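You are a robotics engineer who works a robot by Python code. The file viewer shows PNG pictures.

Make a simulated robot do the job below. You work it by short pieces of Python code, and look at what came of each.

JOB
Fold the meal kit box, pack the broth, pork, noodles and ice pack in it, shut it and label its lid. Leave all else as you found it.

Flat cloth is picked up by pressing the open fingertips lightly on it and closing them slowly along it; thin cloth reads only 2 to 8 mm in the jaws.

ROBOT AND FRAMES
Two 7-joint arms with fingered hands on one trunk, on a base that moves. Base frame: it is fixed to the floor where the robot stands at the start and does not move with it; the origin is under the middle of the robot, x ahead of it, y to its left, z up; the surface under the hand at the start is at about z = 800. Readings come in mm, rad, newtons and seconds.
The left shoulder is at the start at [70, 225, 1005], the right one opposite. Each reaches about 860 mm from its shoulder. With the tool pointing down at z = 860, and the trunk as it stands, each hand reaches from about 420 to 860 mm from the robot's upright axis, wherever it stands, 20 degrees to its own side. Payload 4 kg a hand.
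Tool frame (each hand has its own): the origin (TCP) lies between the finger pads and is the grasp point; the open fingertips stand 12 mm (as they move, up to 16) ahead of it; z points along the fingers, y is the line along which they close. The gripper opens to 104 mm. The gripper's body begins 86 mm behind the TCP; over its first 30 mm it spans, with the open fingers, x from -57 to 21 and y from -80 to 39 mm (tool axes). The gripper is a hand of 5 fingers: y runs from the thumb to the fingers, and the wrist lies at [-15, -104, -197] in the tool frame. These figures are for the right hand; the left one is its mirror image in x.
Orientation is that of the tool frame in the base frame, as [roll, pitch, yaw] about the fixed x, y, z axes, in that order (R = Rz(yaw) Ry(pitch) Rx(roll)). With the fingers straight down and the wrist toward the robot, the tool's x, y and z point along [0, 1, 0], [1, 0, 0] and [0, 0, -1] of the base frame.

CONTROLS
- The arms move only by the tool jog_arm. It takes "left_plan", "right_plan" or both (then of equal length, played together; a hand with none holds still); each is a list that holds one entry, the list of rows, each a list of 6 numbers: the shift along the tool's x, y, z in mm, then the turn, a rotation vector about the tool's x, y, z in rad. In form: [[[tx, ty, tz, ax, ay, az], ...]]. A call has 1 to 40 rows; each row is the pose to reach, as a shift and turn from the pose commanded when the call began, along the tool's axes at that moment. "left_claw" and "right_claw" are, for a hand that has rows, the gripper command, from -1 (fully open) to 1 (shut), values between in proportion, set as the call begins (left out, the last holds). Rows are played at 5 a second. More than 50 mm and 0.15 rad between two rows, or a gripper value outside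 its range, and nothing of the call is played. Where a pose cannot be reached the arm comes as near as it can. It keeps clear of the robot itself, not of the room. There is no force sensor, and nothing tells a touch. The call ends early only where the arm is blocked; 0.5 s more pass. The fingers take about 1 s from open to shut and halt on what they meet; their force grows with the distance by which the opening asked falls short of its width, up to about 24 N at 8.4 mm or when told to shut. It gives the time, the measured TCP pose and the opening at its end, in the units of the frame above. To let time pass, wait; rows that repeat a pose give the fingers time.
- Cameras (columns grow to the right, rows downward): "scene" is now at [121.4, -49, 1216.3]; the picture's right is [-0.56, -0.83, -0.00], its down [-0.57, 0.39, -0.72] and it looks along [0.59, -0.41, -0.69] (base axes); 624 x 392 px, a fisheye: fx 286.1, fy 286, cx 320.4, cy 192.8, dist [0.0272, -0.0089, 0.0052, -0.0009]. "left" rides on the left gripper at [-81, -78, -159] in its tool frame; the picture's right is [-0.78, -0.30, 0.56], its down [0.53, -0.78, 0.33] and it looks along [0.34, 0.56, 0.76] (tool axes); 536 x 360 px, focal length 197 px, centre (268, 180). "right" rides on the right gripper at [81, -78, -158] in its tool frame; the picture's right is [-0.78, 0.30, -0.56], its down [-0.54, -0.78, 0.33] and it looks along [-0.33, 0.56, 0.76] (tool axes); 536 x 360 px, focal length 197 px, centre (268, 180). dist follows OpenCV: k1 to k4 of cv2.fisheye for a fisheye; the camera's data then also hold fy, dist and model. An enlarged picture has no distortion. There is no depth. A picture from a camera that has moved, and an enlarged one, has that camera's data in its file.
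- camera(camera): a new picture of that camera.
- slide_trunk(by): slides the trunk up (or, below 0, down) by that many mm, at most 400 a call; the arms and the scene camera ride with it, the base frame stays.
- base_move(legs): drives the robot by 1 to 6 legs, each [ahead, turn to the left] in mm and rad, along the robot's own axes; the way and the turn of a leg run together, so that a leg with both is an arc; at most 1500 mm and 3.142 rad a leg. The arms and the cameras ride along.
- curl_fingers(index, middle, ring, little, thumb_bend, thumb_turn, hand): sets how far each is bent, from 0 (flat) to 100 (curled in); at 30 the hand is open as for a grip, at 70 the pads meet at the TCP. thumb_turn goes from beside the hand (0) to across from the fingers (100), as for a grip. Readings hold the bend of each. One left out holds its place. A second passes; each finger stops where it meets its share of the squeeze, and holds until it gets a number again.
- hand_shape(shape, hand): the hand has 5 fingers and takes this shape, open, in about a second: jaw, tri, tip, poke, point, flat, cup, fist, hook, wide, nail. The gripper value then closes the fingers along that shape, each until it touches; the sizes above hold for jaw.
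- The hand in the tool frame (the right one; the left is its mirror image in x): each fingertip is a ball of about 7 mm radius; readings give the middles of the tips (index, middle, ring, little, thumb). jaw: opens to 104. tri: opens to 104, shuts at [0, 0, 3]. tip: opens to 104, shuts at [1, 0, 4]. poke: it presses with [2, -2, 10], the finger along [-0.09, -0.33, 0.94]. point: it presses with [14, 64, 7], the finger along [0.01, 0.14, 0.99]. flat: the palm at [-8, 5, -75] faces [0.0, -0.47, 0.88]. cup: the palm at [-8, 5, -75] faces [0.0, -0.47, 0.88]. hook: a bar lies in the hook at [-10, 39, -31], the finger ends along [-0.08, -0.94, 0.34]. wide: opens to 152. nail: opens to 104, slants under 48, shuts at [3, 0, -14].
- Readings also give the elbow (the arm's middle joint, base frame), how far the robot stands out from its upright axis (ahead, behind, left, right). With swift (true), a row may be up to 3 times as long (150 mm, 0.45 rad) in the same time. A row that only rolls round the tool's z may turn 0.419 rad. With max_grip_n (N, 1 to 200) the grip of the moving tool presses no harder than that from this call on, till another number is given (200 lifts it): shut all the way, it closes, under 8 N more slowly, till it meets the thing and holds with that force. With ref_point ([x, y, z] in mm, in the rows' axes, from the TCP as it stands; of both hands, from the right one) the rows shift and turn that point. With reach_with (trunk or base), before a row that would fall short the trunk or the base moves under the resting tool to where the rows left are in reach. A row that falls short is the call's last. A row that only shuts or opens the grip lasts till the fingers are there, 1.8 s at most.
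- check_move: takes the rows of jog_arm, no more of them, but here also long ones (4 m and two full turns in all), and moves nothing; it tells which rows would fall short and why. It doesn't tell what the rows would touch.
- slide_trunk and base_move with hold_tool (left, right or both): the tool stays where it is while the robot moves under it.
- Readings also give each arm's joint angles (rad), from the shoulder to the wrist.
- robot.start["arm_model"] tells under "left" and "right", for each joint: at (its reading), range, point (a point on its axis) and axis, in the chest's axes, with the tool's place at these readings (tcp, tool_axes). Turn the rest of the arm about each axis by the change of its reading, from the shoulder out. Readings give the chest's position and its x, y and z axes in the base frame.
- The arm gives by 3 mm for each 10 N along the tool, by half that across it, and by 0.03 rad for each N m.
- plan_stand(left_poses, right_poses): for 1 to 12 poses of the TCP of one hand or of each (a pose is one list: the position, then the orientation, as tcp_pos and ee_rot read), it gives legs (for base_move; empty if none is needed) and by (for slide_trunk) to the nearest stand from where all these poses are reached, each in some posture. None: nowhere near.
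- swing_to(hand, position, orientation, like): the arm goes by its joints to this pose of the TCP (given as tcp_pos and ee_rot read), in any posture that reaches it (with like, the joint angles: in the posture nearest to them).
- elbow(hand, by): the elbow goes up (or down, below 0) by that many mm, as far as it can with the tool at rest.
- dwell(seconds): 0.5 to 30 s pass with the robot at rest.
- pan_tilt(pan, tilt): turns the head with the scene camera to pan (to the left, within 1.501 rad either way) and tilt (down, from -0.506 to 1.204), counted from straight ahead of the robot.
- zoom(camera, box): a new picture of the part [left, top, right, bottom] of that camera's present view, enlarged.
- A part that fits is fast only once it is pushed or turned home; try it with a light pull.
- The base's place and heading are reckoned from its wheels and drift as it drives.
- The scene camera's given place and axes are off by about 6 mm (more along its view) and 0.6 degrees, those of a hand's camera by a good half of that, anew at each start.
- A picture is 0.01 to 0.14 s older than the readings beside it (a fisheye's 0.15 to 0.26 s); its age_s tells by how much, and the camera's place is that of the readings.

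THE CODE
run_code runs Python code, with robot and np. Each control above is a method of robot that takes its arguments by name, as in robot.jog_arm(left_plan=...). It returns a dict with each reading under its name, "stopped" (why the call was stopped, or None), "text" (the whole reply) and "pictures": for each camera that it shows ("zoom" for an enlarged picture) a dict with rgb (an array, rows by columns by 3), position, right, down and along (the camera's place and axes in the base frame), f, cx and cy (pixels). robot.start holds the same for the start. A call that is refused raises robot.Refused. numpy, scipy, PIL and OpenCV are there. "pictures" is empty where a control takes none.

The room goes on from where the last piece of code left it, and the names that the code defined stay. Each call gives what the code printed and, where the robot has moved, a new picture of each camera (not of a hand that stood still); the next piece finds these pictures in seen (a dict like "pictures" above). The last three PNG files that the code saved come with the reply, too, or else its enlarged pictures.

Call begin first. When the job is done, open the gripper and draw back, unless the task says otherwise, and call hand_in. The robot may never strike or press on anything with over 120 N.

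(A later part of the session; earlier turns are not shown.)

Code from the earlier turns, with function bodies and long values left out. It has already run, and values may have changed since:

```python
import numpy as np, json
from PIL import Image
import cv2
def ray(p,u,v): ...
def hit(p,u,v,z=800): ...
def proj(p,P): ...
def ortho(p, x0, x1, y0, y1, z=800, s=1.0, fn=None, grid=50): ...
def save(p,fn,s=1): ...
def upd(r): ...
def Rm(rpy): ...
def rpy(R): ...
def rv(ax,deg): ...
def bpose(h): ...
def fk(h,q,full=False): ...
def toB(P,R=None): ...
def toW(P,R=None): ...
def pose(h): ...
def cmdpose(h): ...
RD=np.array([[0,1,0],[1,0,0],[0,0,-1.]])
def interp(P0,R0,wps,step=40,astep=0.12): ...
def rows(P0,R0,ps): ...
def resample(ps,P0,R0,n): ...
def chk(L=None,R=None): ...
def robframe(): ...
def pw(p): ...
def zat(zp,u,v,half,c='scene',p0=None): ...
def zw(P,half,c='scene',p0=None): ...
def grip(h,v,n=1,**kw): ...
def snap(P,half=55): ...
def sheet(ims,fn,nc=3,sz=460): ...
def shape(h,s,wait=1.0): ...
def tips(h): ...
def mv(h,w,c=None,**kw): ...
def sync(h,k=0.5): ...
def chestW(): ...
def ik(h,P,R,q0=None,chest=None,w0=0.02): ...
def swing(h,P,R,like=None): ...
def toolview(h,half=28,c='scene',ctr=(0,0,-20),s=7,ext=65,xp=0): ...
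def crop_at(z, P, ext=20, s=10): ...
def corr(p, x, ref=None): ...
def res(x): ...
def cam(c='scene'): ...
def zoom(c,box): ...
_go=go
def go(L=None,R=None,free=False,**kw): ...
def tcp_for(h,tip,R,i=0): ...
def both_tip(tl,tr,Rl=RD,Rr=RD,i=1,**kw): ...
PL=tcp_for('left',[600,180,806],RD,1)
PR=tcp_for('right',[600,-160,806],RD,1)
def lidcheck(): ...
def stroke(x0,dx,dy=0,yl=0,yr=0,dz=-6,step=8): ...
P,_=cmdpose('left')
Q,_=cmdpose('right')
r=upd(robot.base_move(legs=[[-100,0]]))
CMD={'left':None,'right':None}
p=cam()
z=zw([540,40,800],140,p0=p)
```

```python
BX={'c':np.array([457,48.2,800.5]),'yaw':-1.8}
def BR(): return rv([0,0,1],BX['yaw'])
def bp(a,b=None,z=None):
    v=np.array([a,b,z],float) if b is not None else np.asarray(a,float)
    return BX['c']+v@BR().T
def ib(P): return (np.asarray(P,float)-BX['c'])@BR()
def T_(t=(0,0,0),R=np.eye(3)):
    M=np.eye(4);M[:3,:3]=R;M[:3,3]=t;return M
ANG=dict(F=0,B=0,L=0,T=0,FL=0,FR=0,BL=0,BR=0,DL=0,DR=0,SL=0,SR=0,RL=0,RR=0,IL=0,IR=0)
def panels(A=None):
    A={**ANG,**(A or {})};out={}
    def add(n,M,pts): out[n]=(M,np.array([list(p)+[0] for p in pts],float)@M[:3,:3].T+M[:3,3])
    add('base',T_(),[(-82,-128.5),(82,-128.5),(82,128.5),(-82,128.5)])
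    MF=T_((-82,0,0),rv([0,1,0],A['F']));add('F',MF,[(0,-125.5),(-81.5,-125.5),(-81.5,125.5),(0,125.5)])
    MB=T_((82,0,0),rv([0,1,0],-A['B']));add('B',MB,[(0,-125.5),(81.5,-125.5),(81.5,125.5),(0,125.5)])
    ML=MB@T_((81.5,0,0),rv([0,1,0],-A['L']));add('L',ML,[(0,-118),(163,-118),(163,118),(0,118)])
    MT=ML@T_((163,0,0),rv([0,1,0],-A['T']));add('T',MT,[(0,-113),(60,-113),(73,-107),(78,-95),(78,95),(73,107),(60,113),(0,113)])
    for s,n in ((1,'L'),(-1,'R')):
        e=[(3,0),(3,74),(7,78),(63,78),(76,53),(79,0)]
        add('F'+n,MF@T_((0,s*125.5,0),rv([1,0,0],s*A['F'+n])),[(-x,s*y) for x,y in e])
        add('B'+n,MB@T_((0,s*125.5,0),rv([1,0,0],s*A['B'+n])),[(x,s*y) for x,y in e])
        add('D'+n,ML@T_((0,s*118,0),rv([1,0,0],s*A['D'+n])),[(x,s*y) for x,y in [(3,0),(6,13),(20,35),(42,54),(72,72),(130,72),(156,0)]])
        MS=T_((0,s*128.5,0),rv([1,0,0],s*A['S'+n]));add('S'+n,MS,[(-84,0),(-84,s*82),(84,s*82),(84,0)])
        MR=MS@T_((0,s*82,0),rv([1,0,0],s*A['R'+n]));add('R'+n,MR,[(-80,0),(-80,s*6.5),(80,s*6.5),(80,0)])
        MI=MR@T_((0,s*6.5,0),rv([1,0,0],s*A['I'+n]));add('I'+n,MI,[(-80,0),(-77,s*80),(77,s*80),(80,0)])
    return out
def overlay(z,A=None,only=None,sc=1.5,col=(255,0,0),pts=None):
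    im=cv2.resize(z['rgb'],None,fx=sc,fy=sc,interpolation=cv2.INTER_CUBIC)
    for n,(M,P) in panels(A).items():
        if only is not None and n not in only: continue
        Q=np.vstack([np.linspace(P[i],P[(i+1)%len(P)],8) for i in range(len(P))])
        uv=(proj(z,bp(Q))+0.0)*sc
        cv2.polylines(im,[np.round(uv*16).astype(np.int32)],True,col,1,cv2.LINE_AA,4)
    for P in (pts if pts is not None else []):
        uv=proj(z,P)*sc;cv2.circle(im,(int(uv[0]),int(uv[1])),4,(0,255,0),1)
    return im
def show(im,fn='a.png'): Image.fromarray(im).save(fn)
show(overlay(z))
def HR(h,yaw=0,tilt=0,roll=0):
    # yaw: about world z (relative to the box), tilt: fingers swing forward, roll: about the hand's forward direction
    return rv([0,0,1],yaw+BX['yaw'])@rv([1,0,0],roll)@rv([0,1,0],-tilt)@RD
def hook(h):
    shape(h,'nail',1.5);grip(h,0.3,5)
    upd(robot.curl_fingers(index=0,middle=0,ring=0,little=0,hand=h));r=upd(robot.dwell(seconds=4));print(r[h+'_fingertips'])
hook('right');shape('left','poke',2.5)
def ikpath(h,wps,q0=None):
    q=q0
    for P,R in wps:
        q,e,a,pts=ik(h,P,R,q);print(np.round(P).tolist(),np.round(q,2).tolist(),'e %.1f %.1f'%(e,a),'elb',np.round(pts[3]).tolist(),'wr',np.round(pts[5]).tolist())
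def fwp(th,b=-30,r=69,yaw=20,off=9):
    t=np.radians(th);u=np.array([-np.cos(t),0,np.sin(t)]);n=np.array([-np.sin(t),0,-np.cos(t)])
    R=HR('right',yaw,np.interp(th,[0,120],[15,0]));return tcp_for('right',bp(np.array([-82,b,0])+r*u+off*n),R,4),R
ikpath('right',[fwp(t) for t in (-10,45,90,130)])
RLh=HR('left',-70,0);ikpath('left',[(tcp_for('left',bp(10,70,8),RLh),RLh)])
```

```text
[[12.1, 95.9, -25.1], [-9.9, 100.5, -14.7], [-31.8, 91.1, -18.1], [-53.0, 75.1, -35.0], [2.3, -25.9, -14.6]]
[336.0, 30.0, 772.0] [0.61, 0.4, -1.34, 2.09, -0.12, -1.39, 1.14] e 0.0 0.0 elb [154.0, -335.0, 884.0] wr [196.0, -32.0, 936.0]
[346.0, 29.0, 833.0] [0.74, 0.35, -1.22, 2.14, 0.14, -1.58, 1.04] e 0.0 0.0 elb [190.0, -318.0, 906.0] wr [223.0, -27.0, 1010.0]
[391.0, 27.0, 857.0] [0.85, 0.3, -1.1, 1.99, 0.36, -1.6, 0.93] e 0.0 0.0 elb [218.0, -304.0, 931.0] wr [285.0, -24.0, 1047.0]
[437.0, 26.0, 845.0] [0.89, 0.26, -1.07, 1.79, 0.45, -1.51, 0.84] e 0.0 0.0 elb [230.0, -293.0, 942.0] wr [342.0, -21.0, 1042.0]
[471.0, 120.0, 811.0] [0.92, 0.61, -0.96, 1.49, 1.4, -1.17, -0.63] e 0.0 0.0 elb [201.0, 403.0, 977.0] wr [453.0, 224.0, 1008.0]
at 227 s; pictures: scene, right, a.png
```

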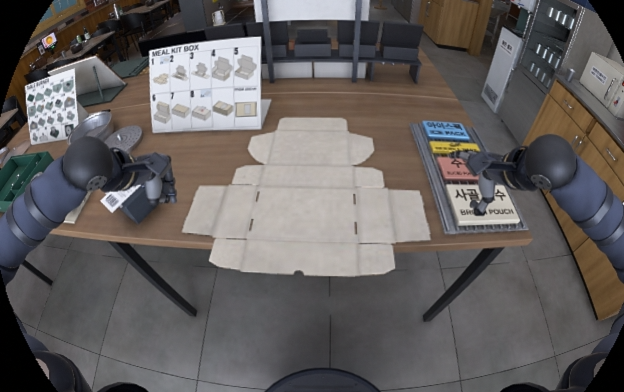

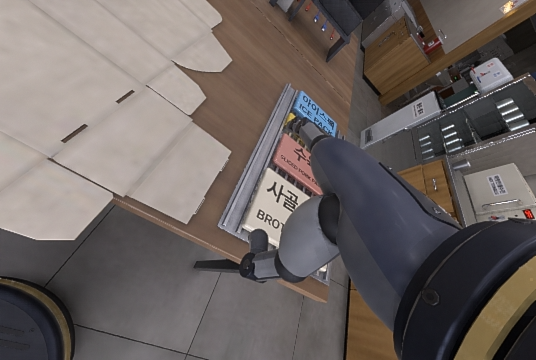

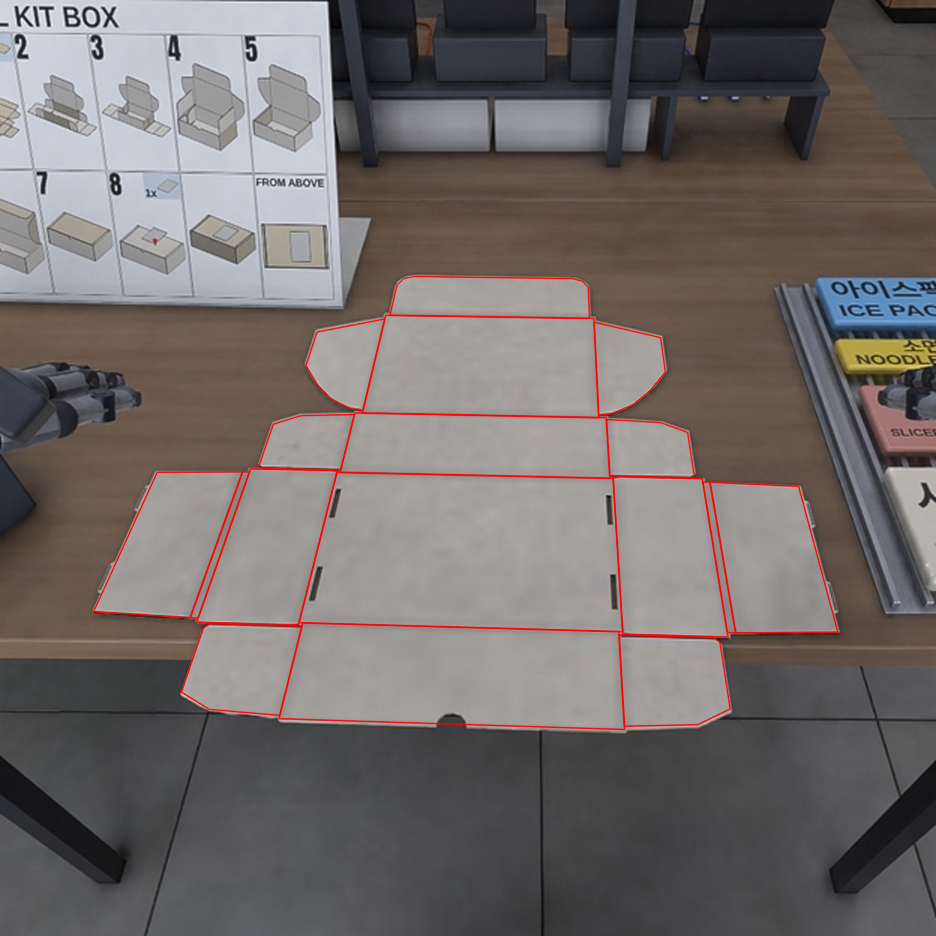

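```python
def fwp(th,b=-50,r=69,yaw=5,off=9):
    t=np.radians(th);u=np.array([-np.cos(t),0,np.sin(t)]);n=np.array([-np.sin(t),0,-np.cos(t)])
    R=HR('right',yaw,np.interp(th,[0,120],[25,0]));return tcp_for('right',bp(np.array([-82,b,0])+r*u+off*n),R,4),R
def tp(h,a,b,z,R,i=0): return (tcp_for(h,bp(a,b,z),R,i),R)
RLh=HR('left',-70,0)
go(L=[tp('left',10,80,100,RLh),tp('left',10,80,25,RLh)],free=True)
go(L=tp('left',10,80,6,RLh),step=6)
P,R=fwp(-5,r=105)
go(R=[(P+[0,-60,130],R),(P+[0,0,60],R),(P,R)],free=True)
go(R=fwp(-5),step=12,free=True)
print(ib(tips('right')),ib(tips('left')[0]))
go(R=[fwp(t) for t in range(0,51,5)],step=10)
z=zw(bp(-20,0,0),110);show(overlay(z,dict(F=50)))
```

```text
left at [472.4 130.  828. ] err [ 0.9  0.1 -0.2] ang 0.4 w 0.2 q [1.0, 0.66, -1.03, 1.5, 1.48, -1.15, -0.62]
left at [471.3 128.4 812.9] err [-0.2 -1.5  3.7] ang 0.3 w 0.2 q [0.97, 0.66, -1.03, 1.48, 1.47, -1.12, -0.65]
right at [ 343.3 -188.7  932.9] err [  43.9 -192.1  152.8] ang 14.7 w 107.6 q [0.83, 0.98, -0.88, 2.51, 0.56, -1.63, 1.17]
TEXT: ['right hand out of reach, approached as far as the arm can: row 3 (row 3: joint 4 at its end (1 is at the shoulder); short by 20.0 mm and 0.035 rad)']
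right at [333.5   4.1 788.7] err [-1.8  1.8  5.5] ang 0.3 w 106.3 q [0.6, 0.38, -1.46, 2.12, -0.43, -1.63, 1.37]
[[ -47.2  -28.8   51.4]
 [ -33.7  -50.3   50.5]
 [ -41.9  -74.1   51.1]
 [ -63.3  -96.9   53.2]
 [-150.4  -51.6   -6.8]] [ 8.4 80.1 12.7]
right at [349.4   4.8 835.9] err [ 0.1 -0.2 -1.6] ang 0.2 w 108.3 q [0.7, 0.32, -1.26, 2.16, -0.09, -1.76, 1.22]
at 241 s; pictures: scene, right, left, a.png
```

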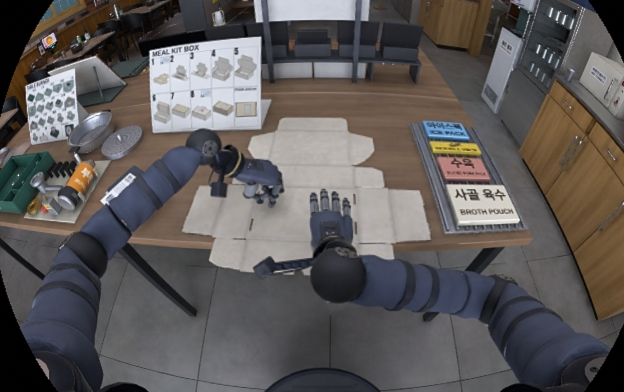

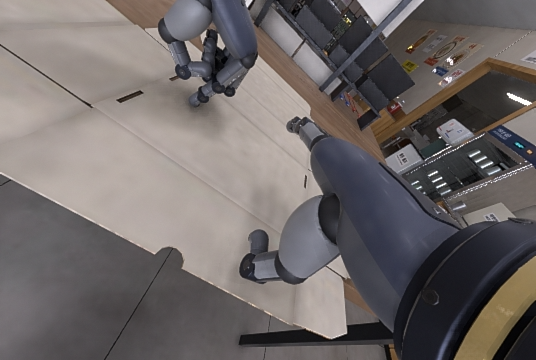

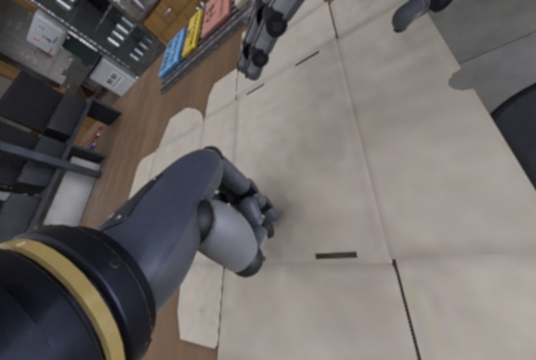

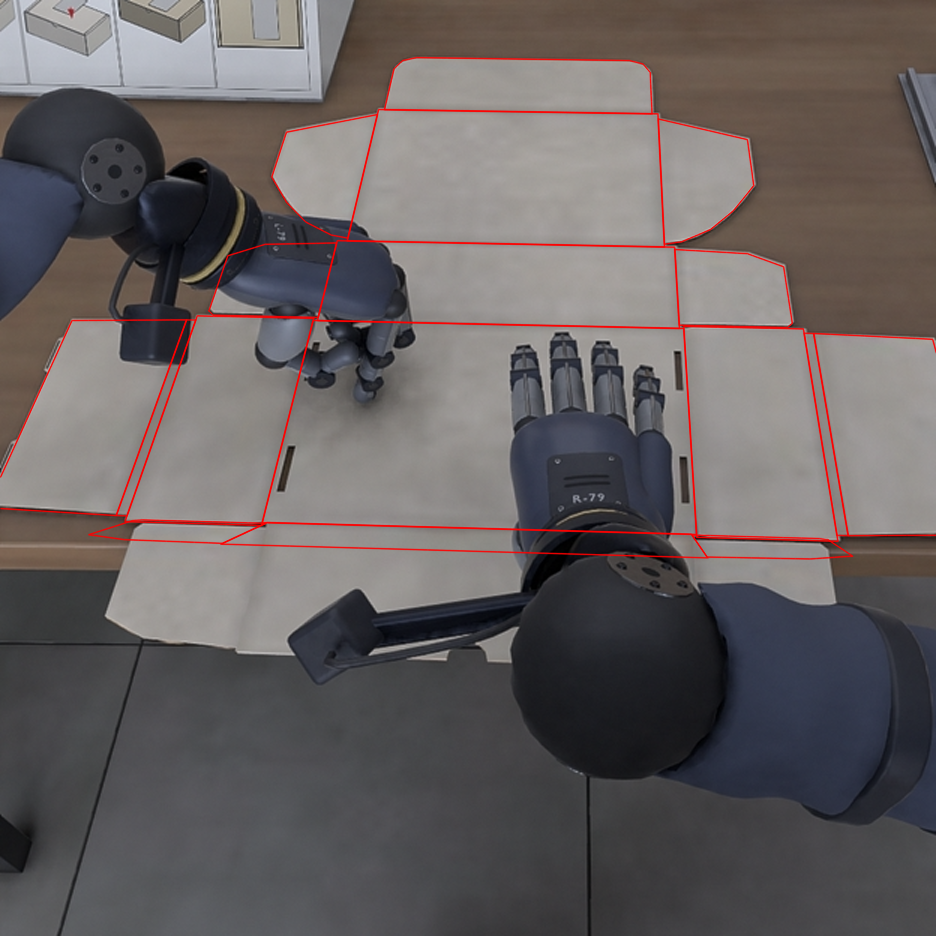

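```python
class Short(Exception): pass
def go(L=None,R=None,free=False,**kw):
    r=_go(L=L,R=R,**kw)
    bad=[l for l in r['text'].split('\n') if 'short' in l or 'out of reach' in l or 'blocked' in l]
    if bad or r.get('stopped'):
        print('TEXT:',bad)
        for h,w in (('left',L),('right',R)):
            if w is not None: CMD[h]=None
        raise Short()
    if free:
        for h,w in (('left',L),('right',R)):
            if w is not None: sync(h,0.4)
    return r
P,R=fwp(-5,r=102)
w=[(P+[0,0,50],R),(P,R),fwp(-5)]
rr=chk(R=w)
go(R=w[:2],free=True);go(R=w[2],step=12,free=True)
print(ib(tips('right')[4]),ib(tips('left')[0]))
go(R=[fwp(t) for t in range(0,51,5)],step=10)
print(ib(tips('right')[4]),ib(tips('left')[0]))
z=zw(bp(-20,0,0),110);show(overlay(z,dict(F=50)))
```

```text
every row is in reach
right fingertips at the last pose, as now bent (base frame): [[1003.0, -107.0, 844.0], [978.0, -110.0, 844.0], [960.0, -94.0, 844.0], [947.0, -64.0, 846.0], [1028.0, -3.0, 784.0]]
right at [301.6   3.8 778.6] err [-1.1  0.5 -1.1] ang 0.2 w 108.3 q [0.56, 0.38, -1.53, 2.15, -0.5, -1.68, 1.42]
right at [336.8   3.3 781.9] err [ 1.3  1.  -0.7] ang 0.2 w 108.3 q [0.61, 0.39, -1.48, 2.1, -0.42, -1.61, 1.41]
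[-148.6  -49.   -15.6] [ 3.8 88.3 11.3]
right at [349.2   1.  837.8] err [-2.  -0.7 -1.5] ang 0.4 w 113.3 q [0.72, 0.34, -1.28, 2.17, -0.07, -1.76, 1.24]
[-140.5  -52.7   42.8] [ 5.9 85.7 16.3]
at 247 s; pictures: scene, right, a.png
```

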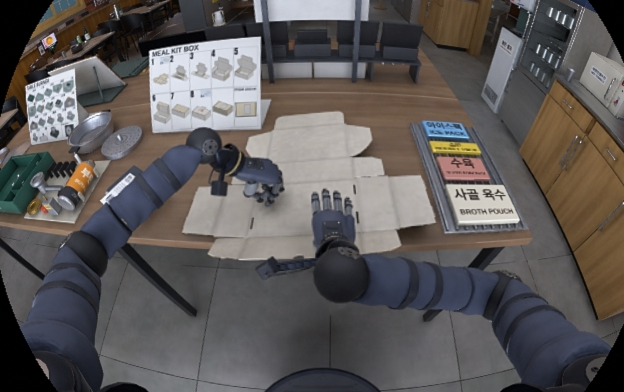

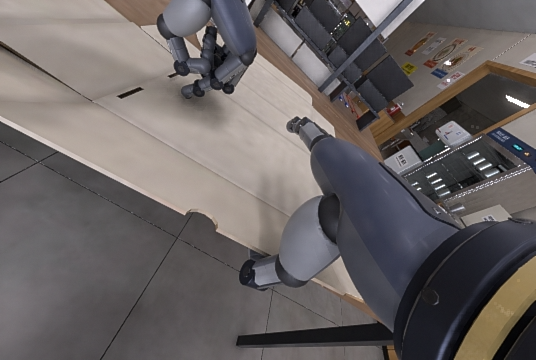

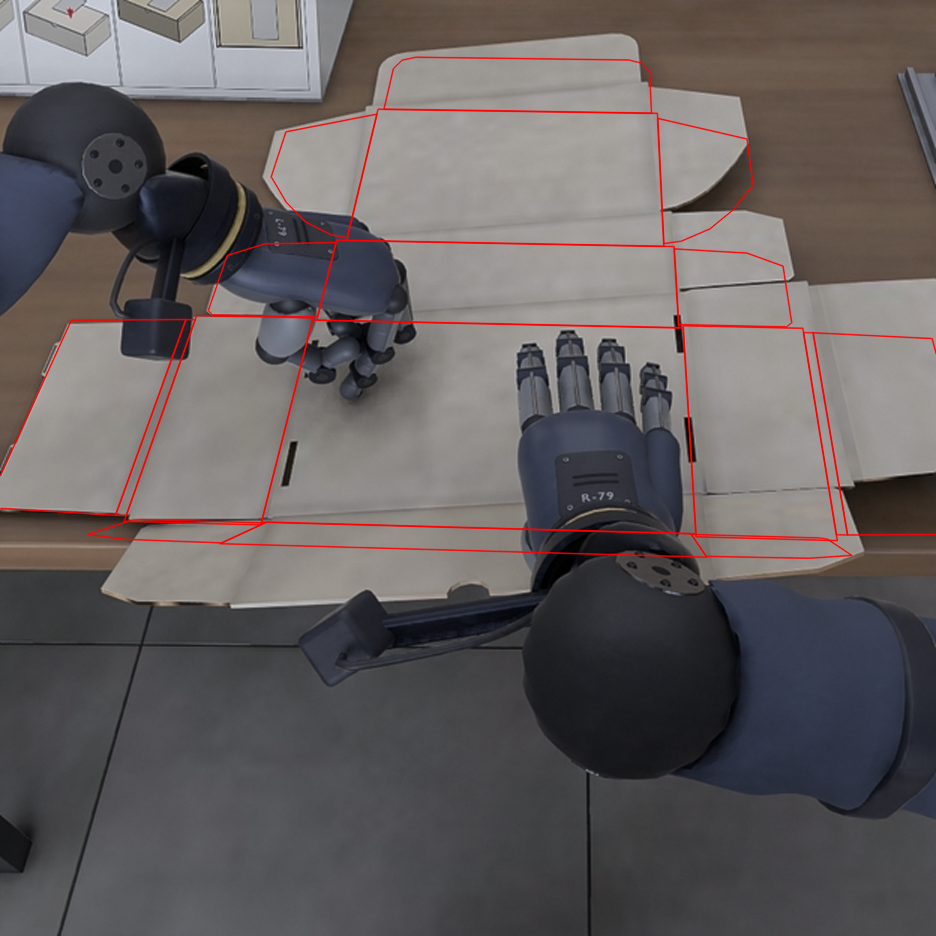

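```python
go(R=[fwp(t) for t in range(45,-6,-10)]+[fwp(-5,r=100)],step=15)
go(L=tp('left',10,80,60,RLh),free=True)
shape('left','jaw',1.5);r=grip('left',1,8);print(r['left_fingertips'])
z=zw(bp(-20,0,0),110);show(overlay(z,dict(F=0)))
```

```text
right at [310.4   4.5 784. ] err [ 1.1 -0.4  0.5] ang 0.2 w 108.4 q [0.58, 0.38, -1.52, 2.15, -0.48, -1.68, 1.41]
left at [476.6 120.7 859. ] err [-0.   0.  -0.2] ang 0.2 w 0.2 q [1.04, 0.64, -1.01, 1.51, 1.48, -1.2, -0.58]
[[-6.5, 28.9, 4.2], [11.0, 2.8, 3.5], [27.6, 3.8, -0.2], [42.9, 6.0, -12.0], [-1.1, -3.2, 3.4]]
at 260 s; pictures: scene, right, left, a.png
```

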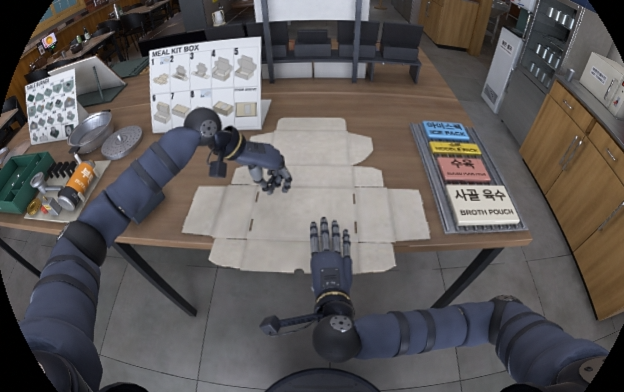

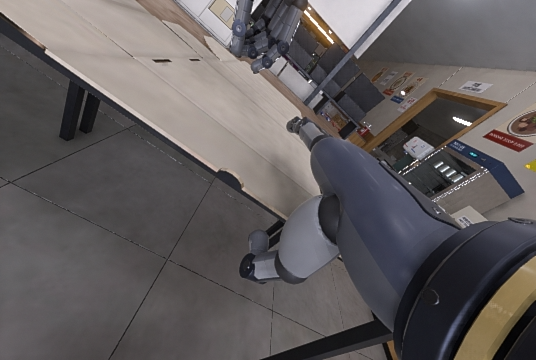

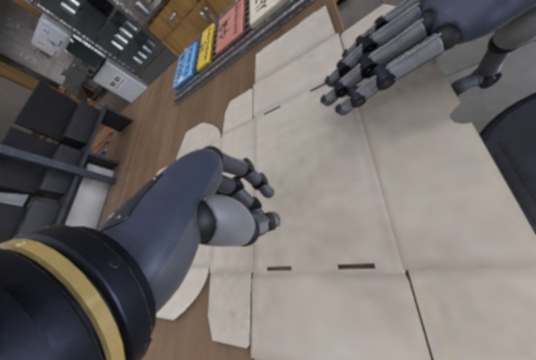

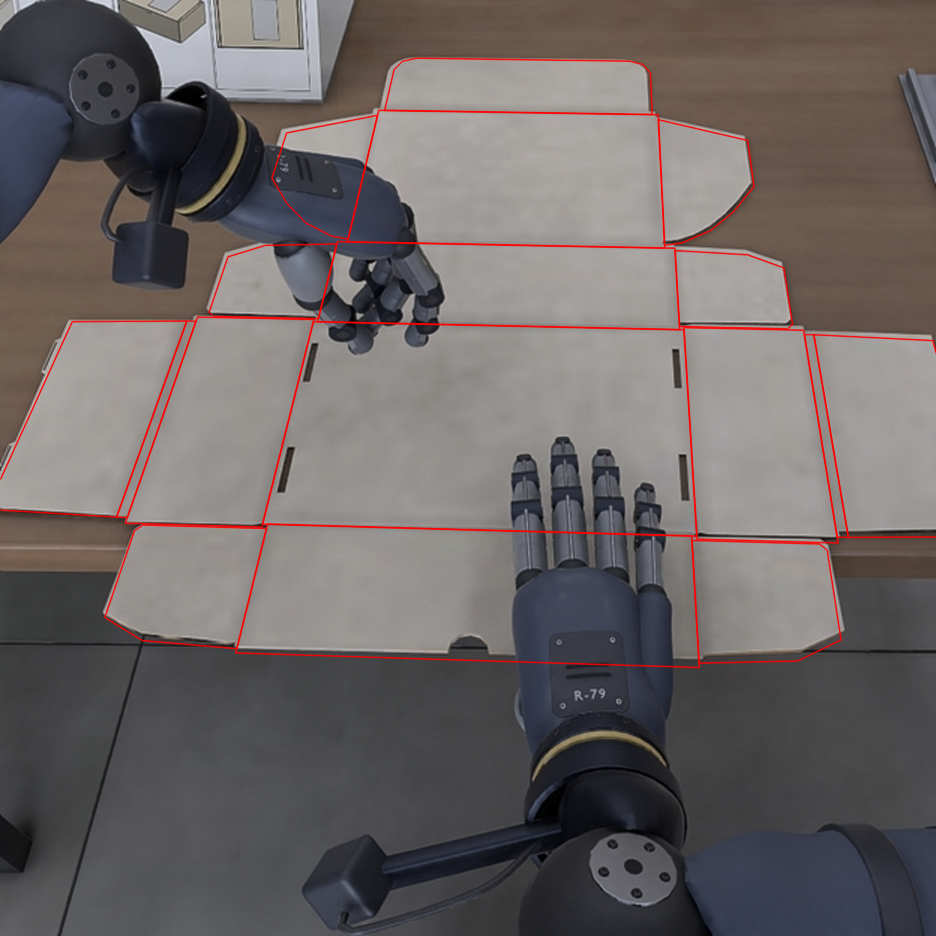

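```python
grip('left',-0.5,6);r=grip('left',1,8);print(r['left_fingertips'])
def tc(a,b,z,R): return (bp(a,b,z),R)
RLh=HR('left',-92,0)
go(L=[tc(-40,35,60,RLh),tc(-40,35,25,RLh)],free=True)
go(L=tc(-40,35,7,RLh),step=6)
print(ib(tips('left')))
fw=lambda t,**k: fwp(t,**{**dict(b=-45,yaw=-8),**k})
go(R=fw(-3,r=100),free=True);go(R=fw(-3),step=12,free=True)
go(R=[fw(t) for t in range(0,51,5)],step=10)
print(ib(tips('right')[4]),ib(tips('left')))
z=zw(bp(-20,0,0),110);show(overlay(z,dict(F=50)))
```

```text
[[-7.1, 4.4, 4.3], [11.7, 2.3, 3.6], [28.3, 4.1, -0.7], [43.0, 4.9, -11.9], [0.5, -1.3, 1.4]]
left at [417.7  82.4 822.7] err [-0.4 -2.1 -2.8] ang 0.2 w 0.0 q [1.0, 0.6, -1.07, 1.55, 1.59, -1.26, -0.88]
left at [418.7  83.6 815.1] err [ 0.6 -0.8  7.6] ang 0.3 w 0.0 q [0.98, 0.6, -1.08, 1.54, 1.58, -1.25, -0.9]
[[-46.7  31.8  10.4]
 [-27.8  31.5  11. ]
 [-11.3  29.2  15.4]
 [  3.4  28.   26.7]
 [-38.9  35.5  13.2]]
right at [305.    1.5 784.7] err [1.1 0.4 1.1] ang 0.3 w 108.5 q [0.48, 0.25, -1.45, 2.07, -0.6, -1.87, 1.41]
right at [333.4  -1.2 784.8] err [-1.4 -1.3 -0.4] ang 0.1 w 108.5 q [0.48, 0.25, -1.36, 2.02, -0.58, -1.78, 1.37]
right at [350.4   0.1 837.8] err [-0.6  0.4 -1.6] ang 0.3 w 111.9 q [0.55, 0.17, -1.14, 2.1, -0.31, -1.91, 1.16]
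[-137.4  -46.    43.4] [[-45.1  29.9   9.5]
 [-27.1  30.5   9.8]
 [-10.6  28.2  14.2]
 [  4.   27.   25.5]
 [-38.2  34.5  11.9]]
at 273 s; pictures: scene, right, left, a.png
```

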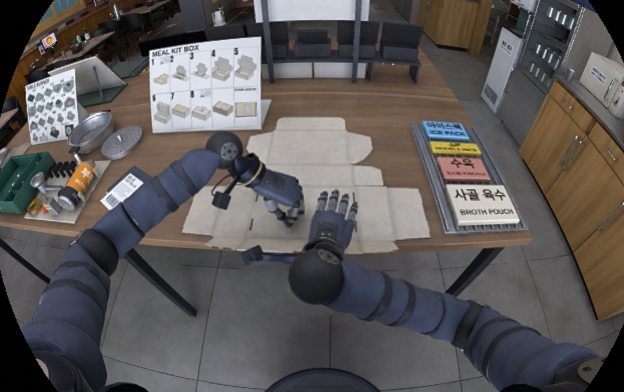

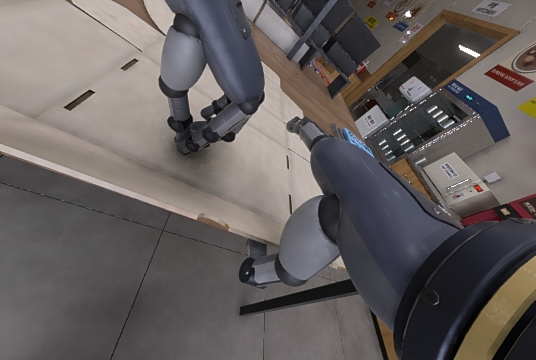

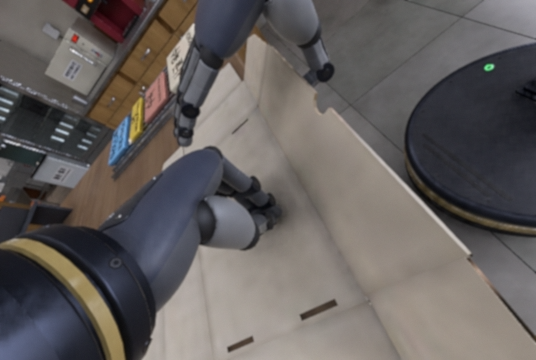

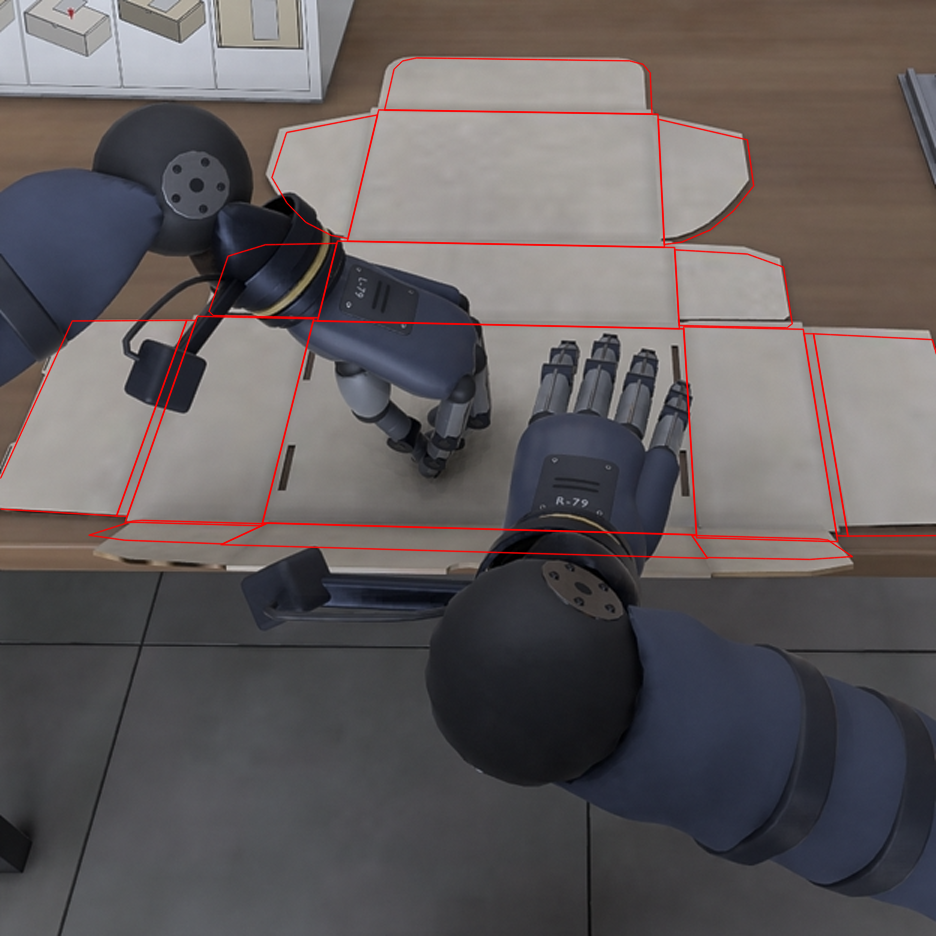

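```python
go(R=[fw(t) for t in range(55,96,5)],step=10)
print(ib(tips('right')[4]),ib(tips('left')[0]))
z=zw(bp(-20,0,0),110);show(overlay(z,dict(F=90),only=['base','F','FL','FR']),'a.png')
go(R=[fw(t) for t in range(85,44,-10)]+[fw(45,r=105)],step=15)
z=zw(bp(-20,0,0),110);show(overlay(z,dict(F=65),only=['base','F','FL','FR']),'b.png')
```

```text
right at [401.4  -1.5 857.8] err [ 0.  -1.2 -0.8] ang 0.6 w 112.2 q [0.65, 0.1, -0.94, 1.94, -0.08, -1.9, 1.04]
[-85.  -46.3  68.5] [-44.6  30.    9.5]
right at [325.9   1.5 861.1] err [ 0.6 -0.4 -1.7] ang 0.2 w 108.3 q [0.53, 0.13, -1.15, 2.18, -0.38, -2.01, 1.11]
at 277 s; pictures: scene, right, a.png, b.png
```

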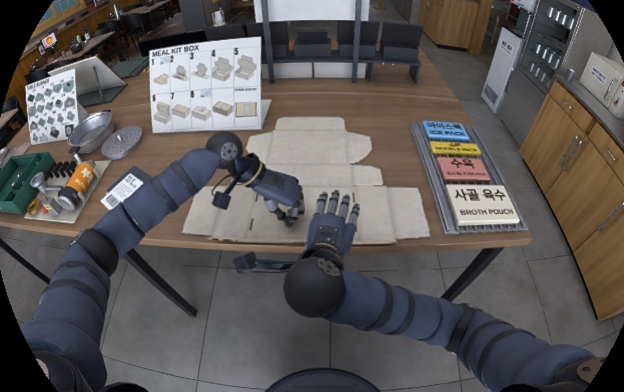

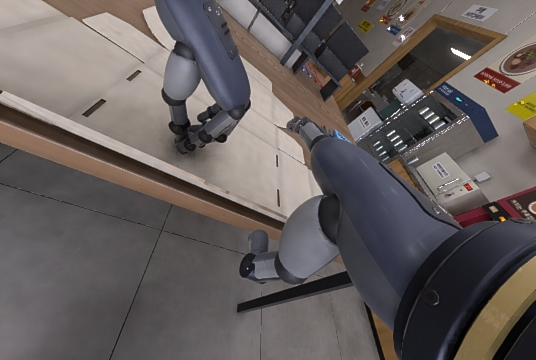

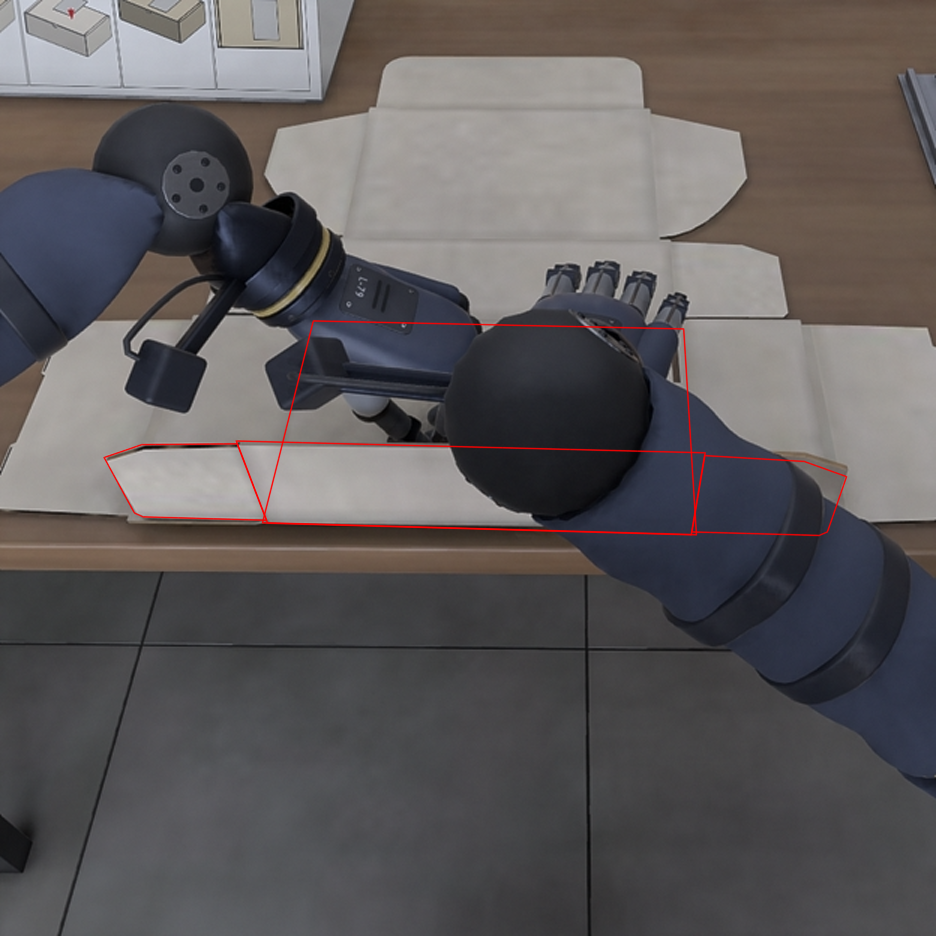

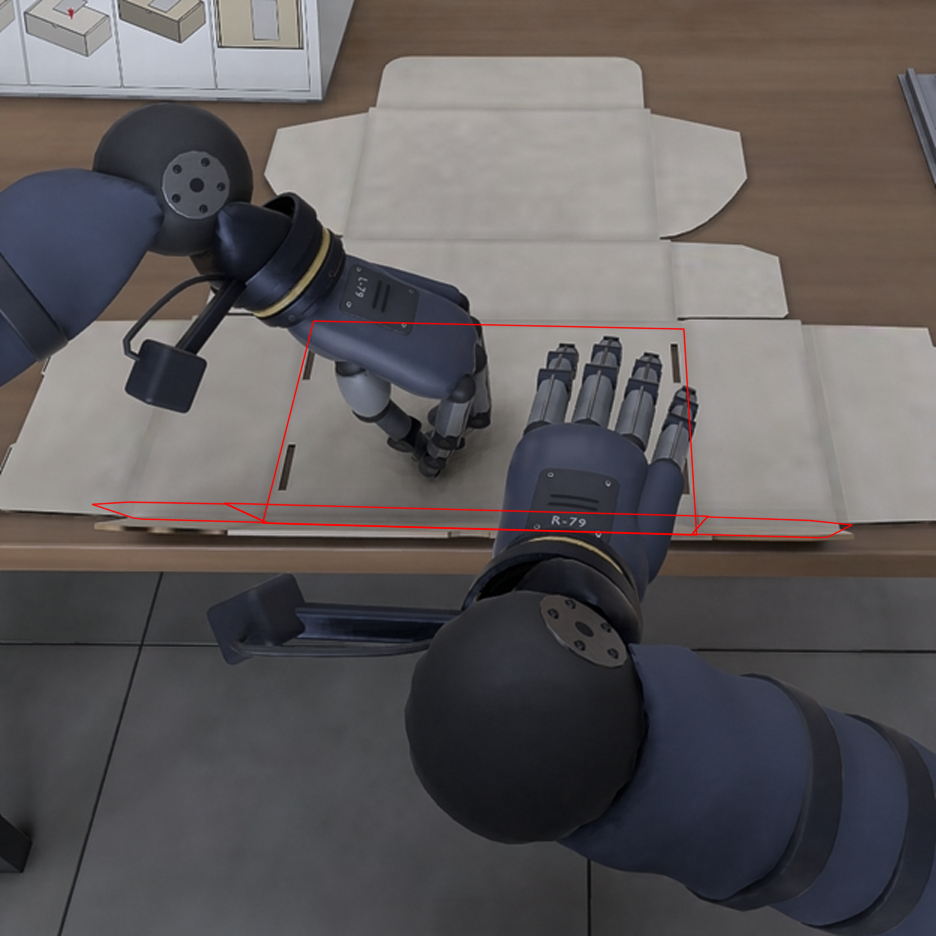

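```python
go(L=tc(-40,35,45,RLh),free=False)
RL2=HR('left',-80,0)
def lift_base(ph,wall=64,r=55,b=-45,off=9):
    f=np.radians(ph);H=np.array([82-164*np.cos(f),b,164*np.sin(f)]);t=np.radians(wall+ph)
    u=np.array([-np.cos(t),0,np.sin(t)]);n=np.array([-np.sin(t),0,-np.cos(t)])
    R=HR('right',-5,15);return tcp_for('right',bp(H+r*u+off*n),R,4),R
chk(L=[tc(112,30,45,RL2),tc(112,30,8,RL2)]);chk(R=[lift_base(0,wall=45),lift_base(20),lift_base(42)])
go(L=[tc(112,30,45,RL2),tc(112,30,25,RL2)],free=True)
go(L=tc(112,30,8,RL2),step=6)
go(R=lift_base(0,wall=45),step=15,free=True)
go(R=[lift_base(0,wall=56)]+[lift_base(ph,wall=min(64,56+ph)) for ph in range(4,25,4)],step=12)
z=zw(bp(20,0,0),120);show(overlay(z,dict(F=56),only=['B','L']),'a.png')
```

```text
left at [417.6  84.1 845.4] err [-0.5 -0.4 -0.1] ang 0.2 w 0.0 q [1.02, 0.6, -1.05, 1.58, 1.6, -1.3, -0.84]
every row is in reach
left fingertips at the last pose, as now bent (base frame): [[993.0, -269.0, 806.0], [991.0, -286.0, 807.0], [985.0, -302.0, 810.0], [981.0, -316.0, 822.0], [997.0, -277.0, 809.0]]
every row is in reach
right fingertips at the last pose, as now bent (base frame): [[938.0, -217.0, 1006.0], [914.0, -216.0, 1003.0], [898.0, -196.0, 1005.0], [891.0, -166.0, 1011.0], [985.0, -111.0, 964.0]]
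left at [568.5  76.5 826.7] err [-1.4  1.8  1.2] ang 0.3 w 0.0 q [1.19, 0.24, -1.01, 0.76, 1.56, -1.27, -1.1]
left at [569.8  73.5 815.5] err [-0.1 -1.1  7. ] ang 0.2 w 0.0 q [1.18, 0.21, -1.01, 0.7, 1.55, -1.26, -1.14]
right at [354.7   0.5 825. ] err [-1.4 -0.7 -0.1] ang 0.3 w 108.3 q [0.51, 0.19, -1.12, 2.08, -0.32, -1.81, 1.13]
right at [405.2  -0.5 914.2] err [ 0.7 -0.2  0.3] ang 0.2 w 110.5 q [0.7, 0.1, -0.95, 2.05, -0.17, -1.93, 0.97]
at 285 s; pictures: scene, right, left, a.png
```

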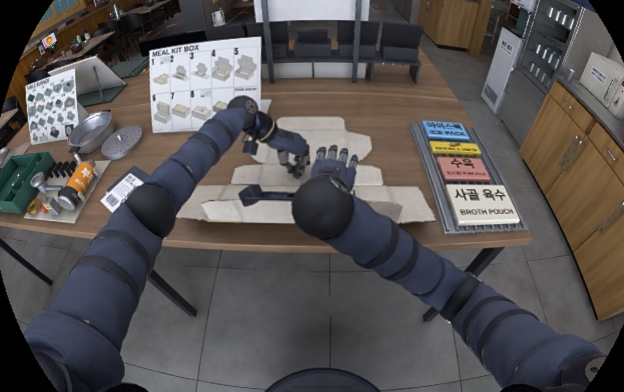

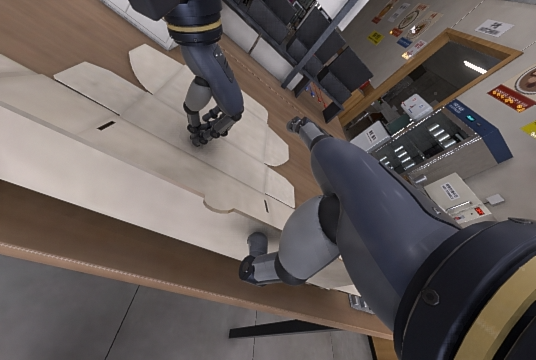

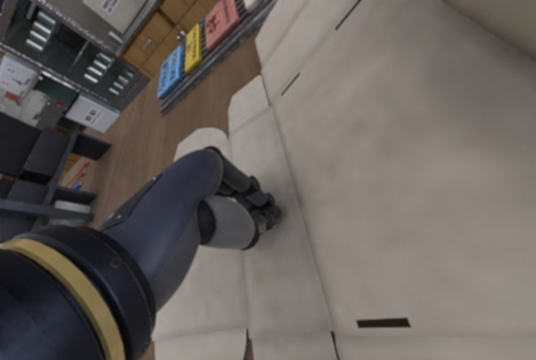

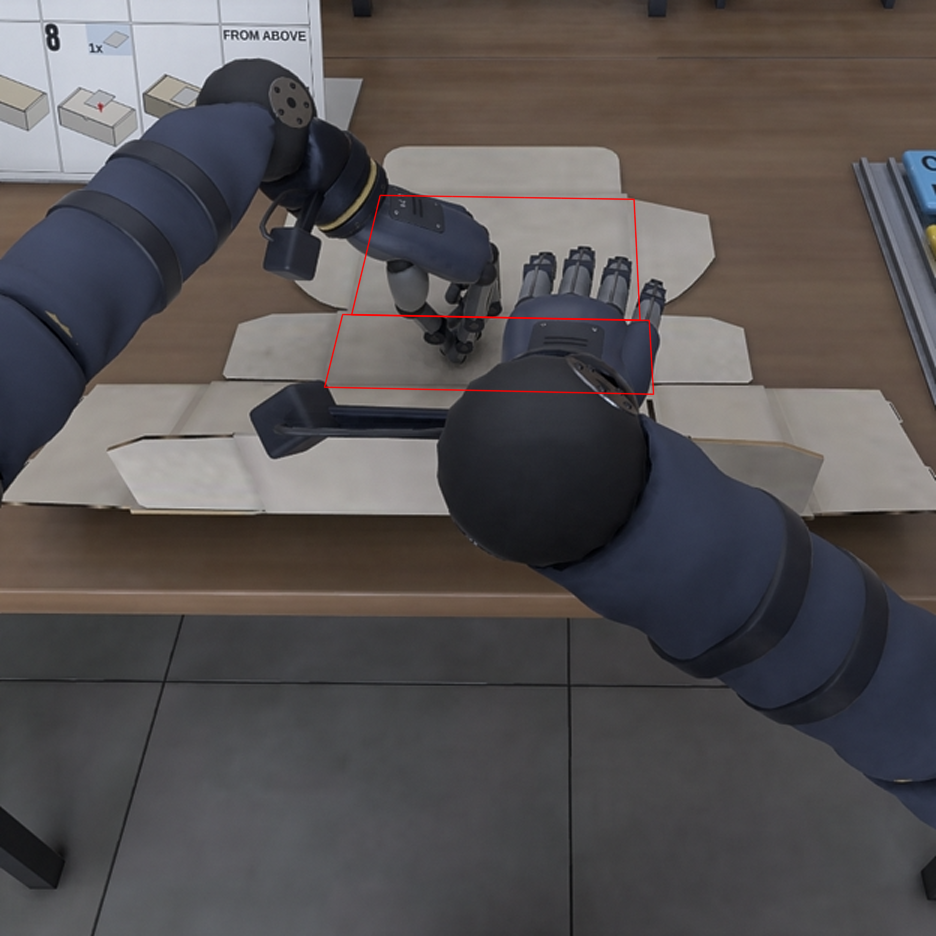

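```python
go(R=[lift_base(ph,wall=66) for ph in range(28,47,3)],step=12)
z=zw(bp(20,0,60),120);show(overlay(z,dict(F=56),only=['B','L']),'a.png')
```

```text
right at [465.9   0.1 965.9] err [-0.5  2.3 -0.6] ang 0.3 w 110.6 q [0.87, 0.04, -0.83, 1.87, -0.06, -1.89, 0.88]
at 287 s; pictures: scene, right, a.png
```

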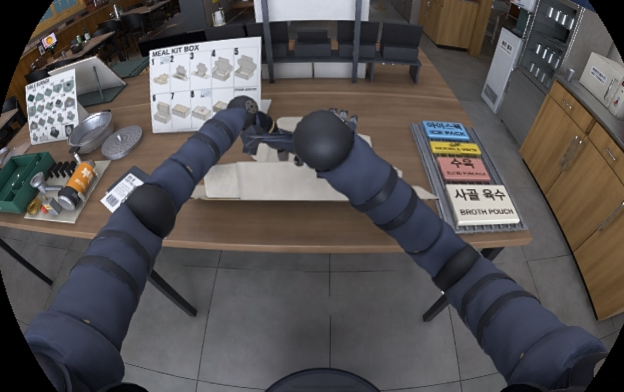

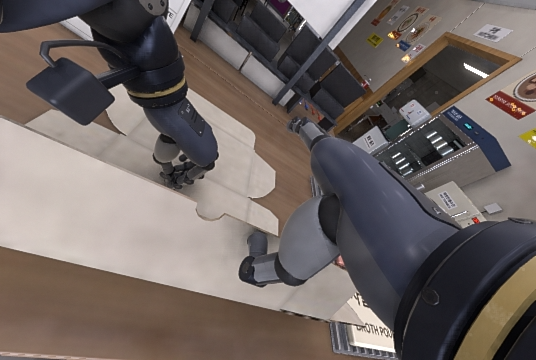

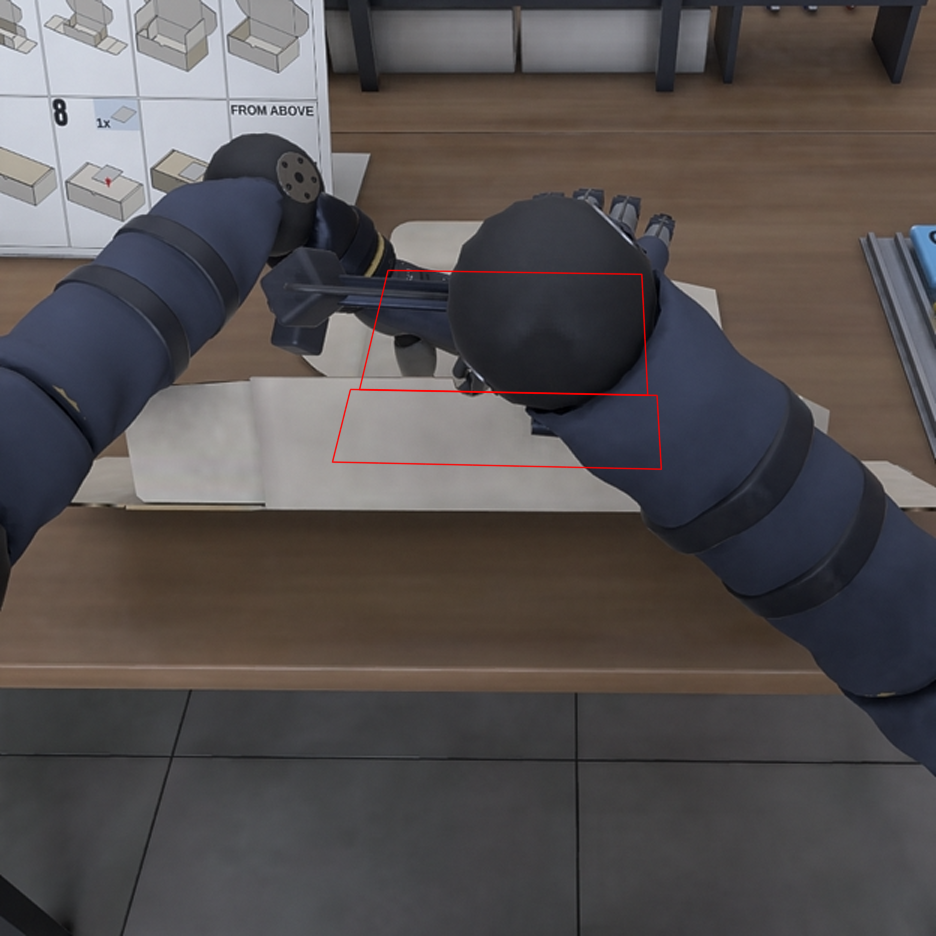

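```python
go(R=[lift_base(ph,wall=min(66,52+ph*0.4)) for ph in range(42,1,-4)],step=12)
P,R=cmdpose('right')
go(R=[(P+[-25,0,10],R),(P+[-25,-20,90],R),([400,-230,1000],HR('right',10,10))],free=True)
go(L=tc(112,30,30,RL2),step=5)
go(L=[tc(112,40,130,RL2),([430,300,1020],HR('left',-30,0))],free=True)
z=zw(bp(60,0,30),120);show(overlay(z,dict(F=56)),'a.png')
```

```text
right at [366.3   0.9 836.8] err [ 0.7 -0.6 -2.4] ang 0.2 w 108.4 q [0.55, 0.17, -1.09, 2.07, -0.29, -1.83, 1.1]
right at [ 401.8 -229.8  998.3] err [ 1.8  0.2 -1.7] ang 0.3 w 108.4 q [1.81, 1.21, -1.7, 2.29, 0.99, -1.13, 1.09]
left at [570.9  75.5 831.5] err [1.  0.8 1. ] ang 0.1 w 0.0 q [1.22, 0.24, -1.05, 0.74, 1.6, -1.26, -1.1]
left at [ 430.   299.9 1017.1] err [ 0.  -0.1 -2.9] ang 0.2 w 0.0 q [1.2, 1.17, -0.86, 1.87, 1.48, -1.32, 0.09]
at 299 s; pictures: scene, right, left, a.png
```

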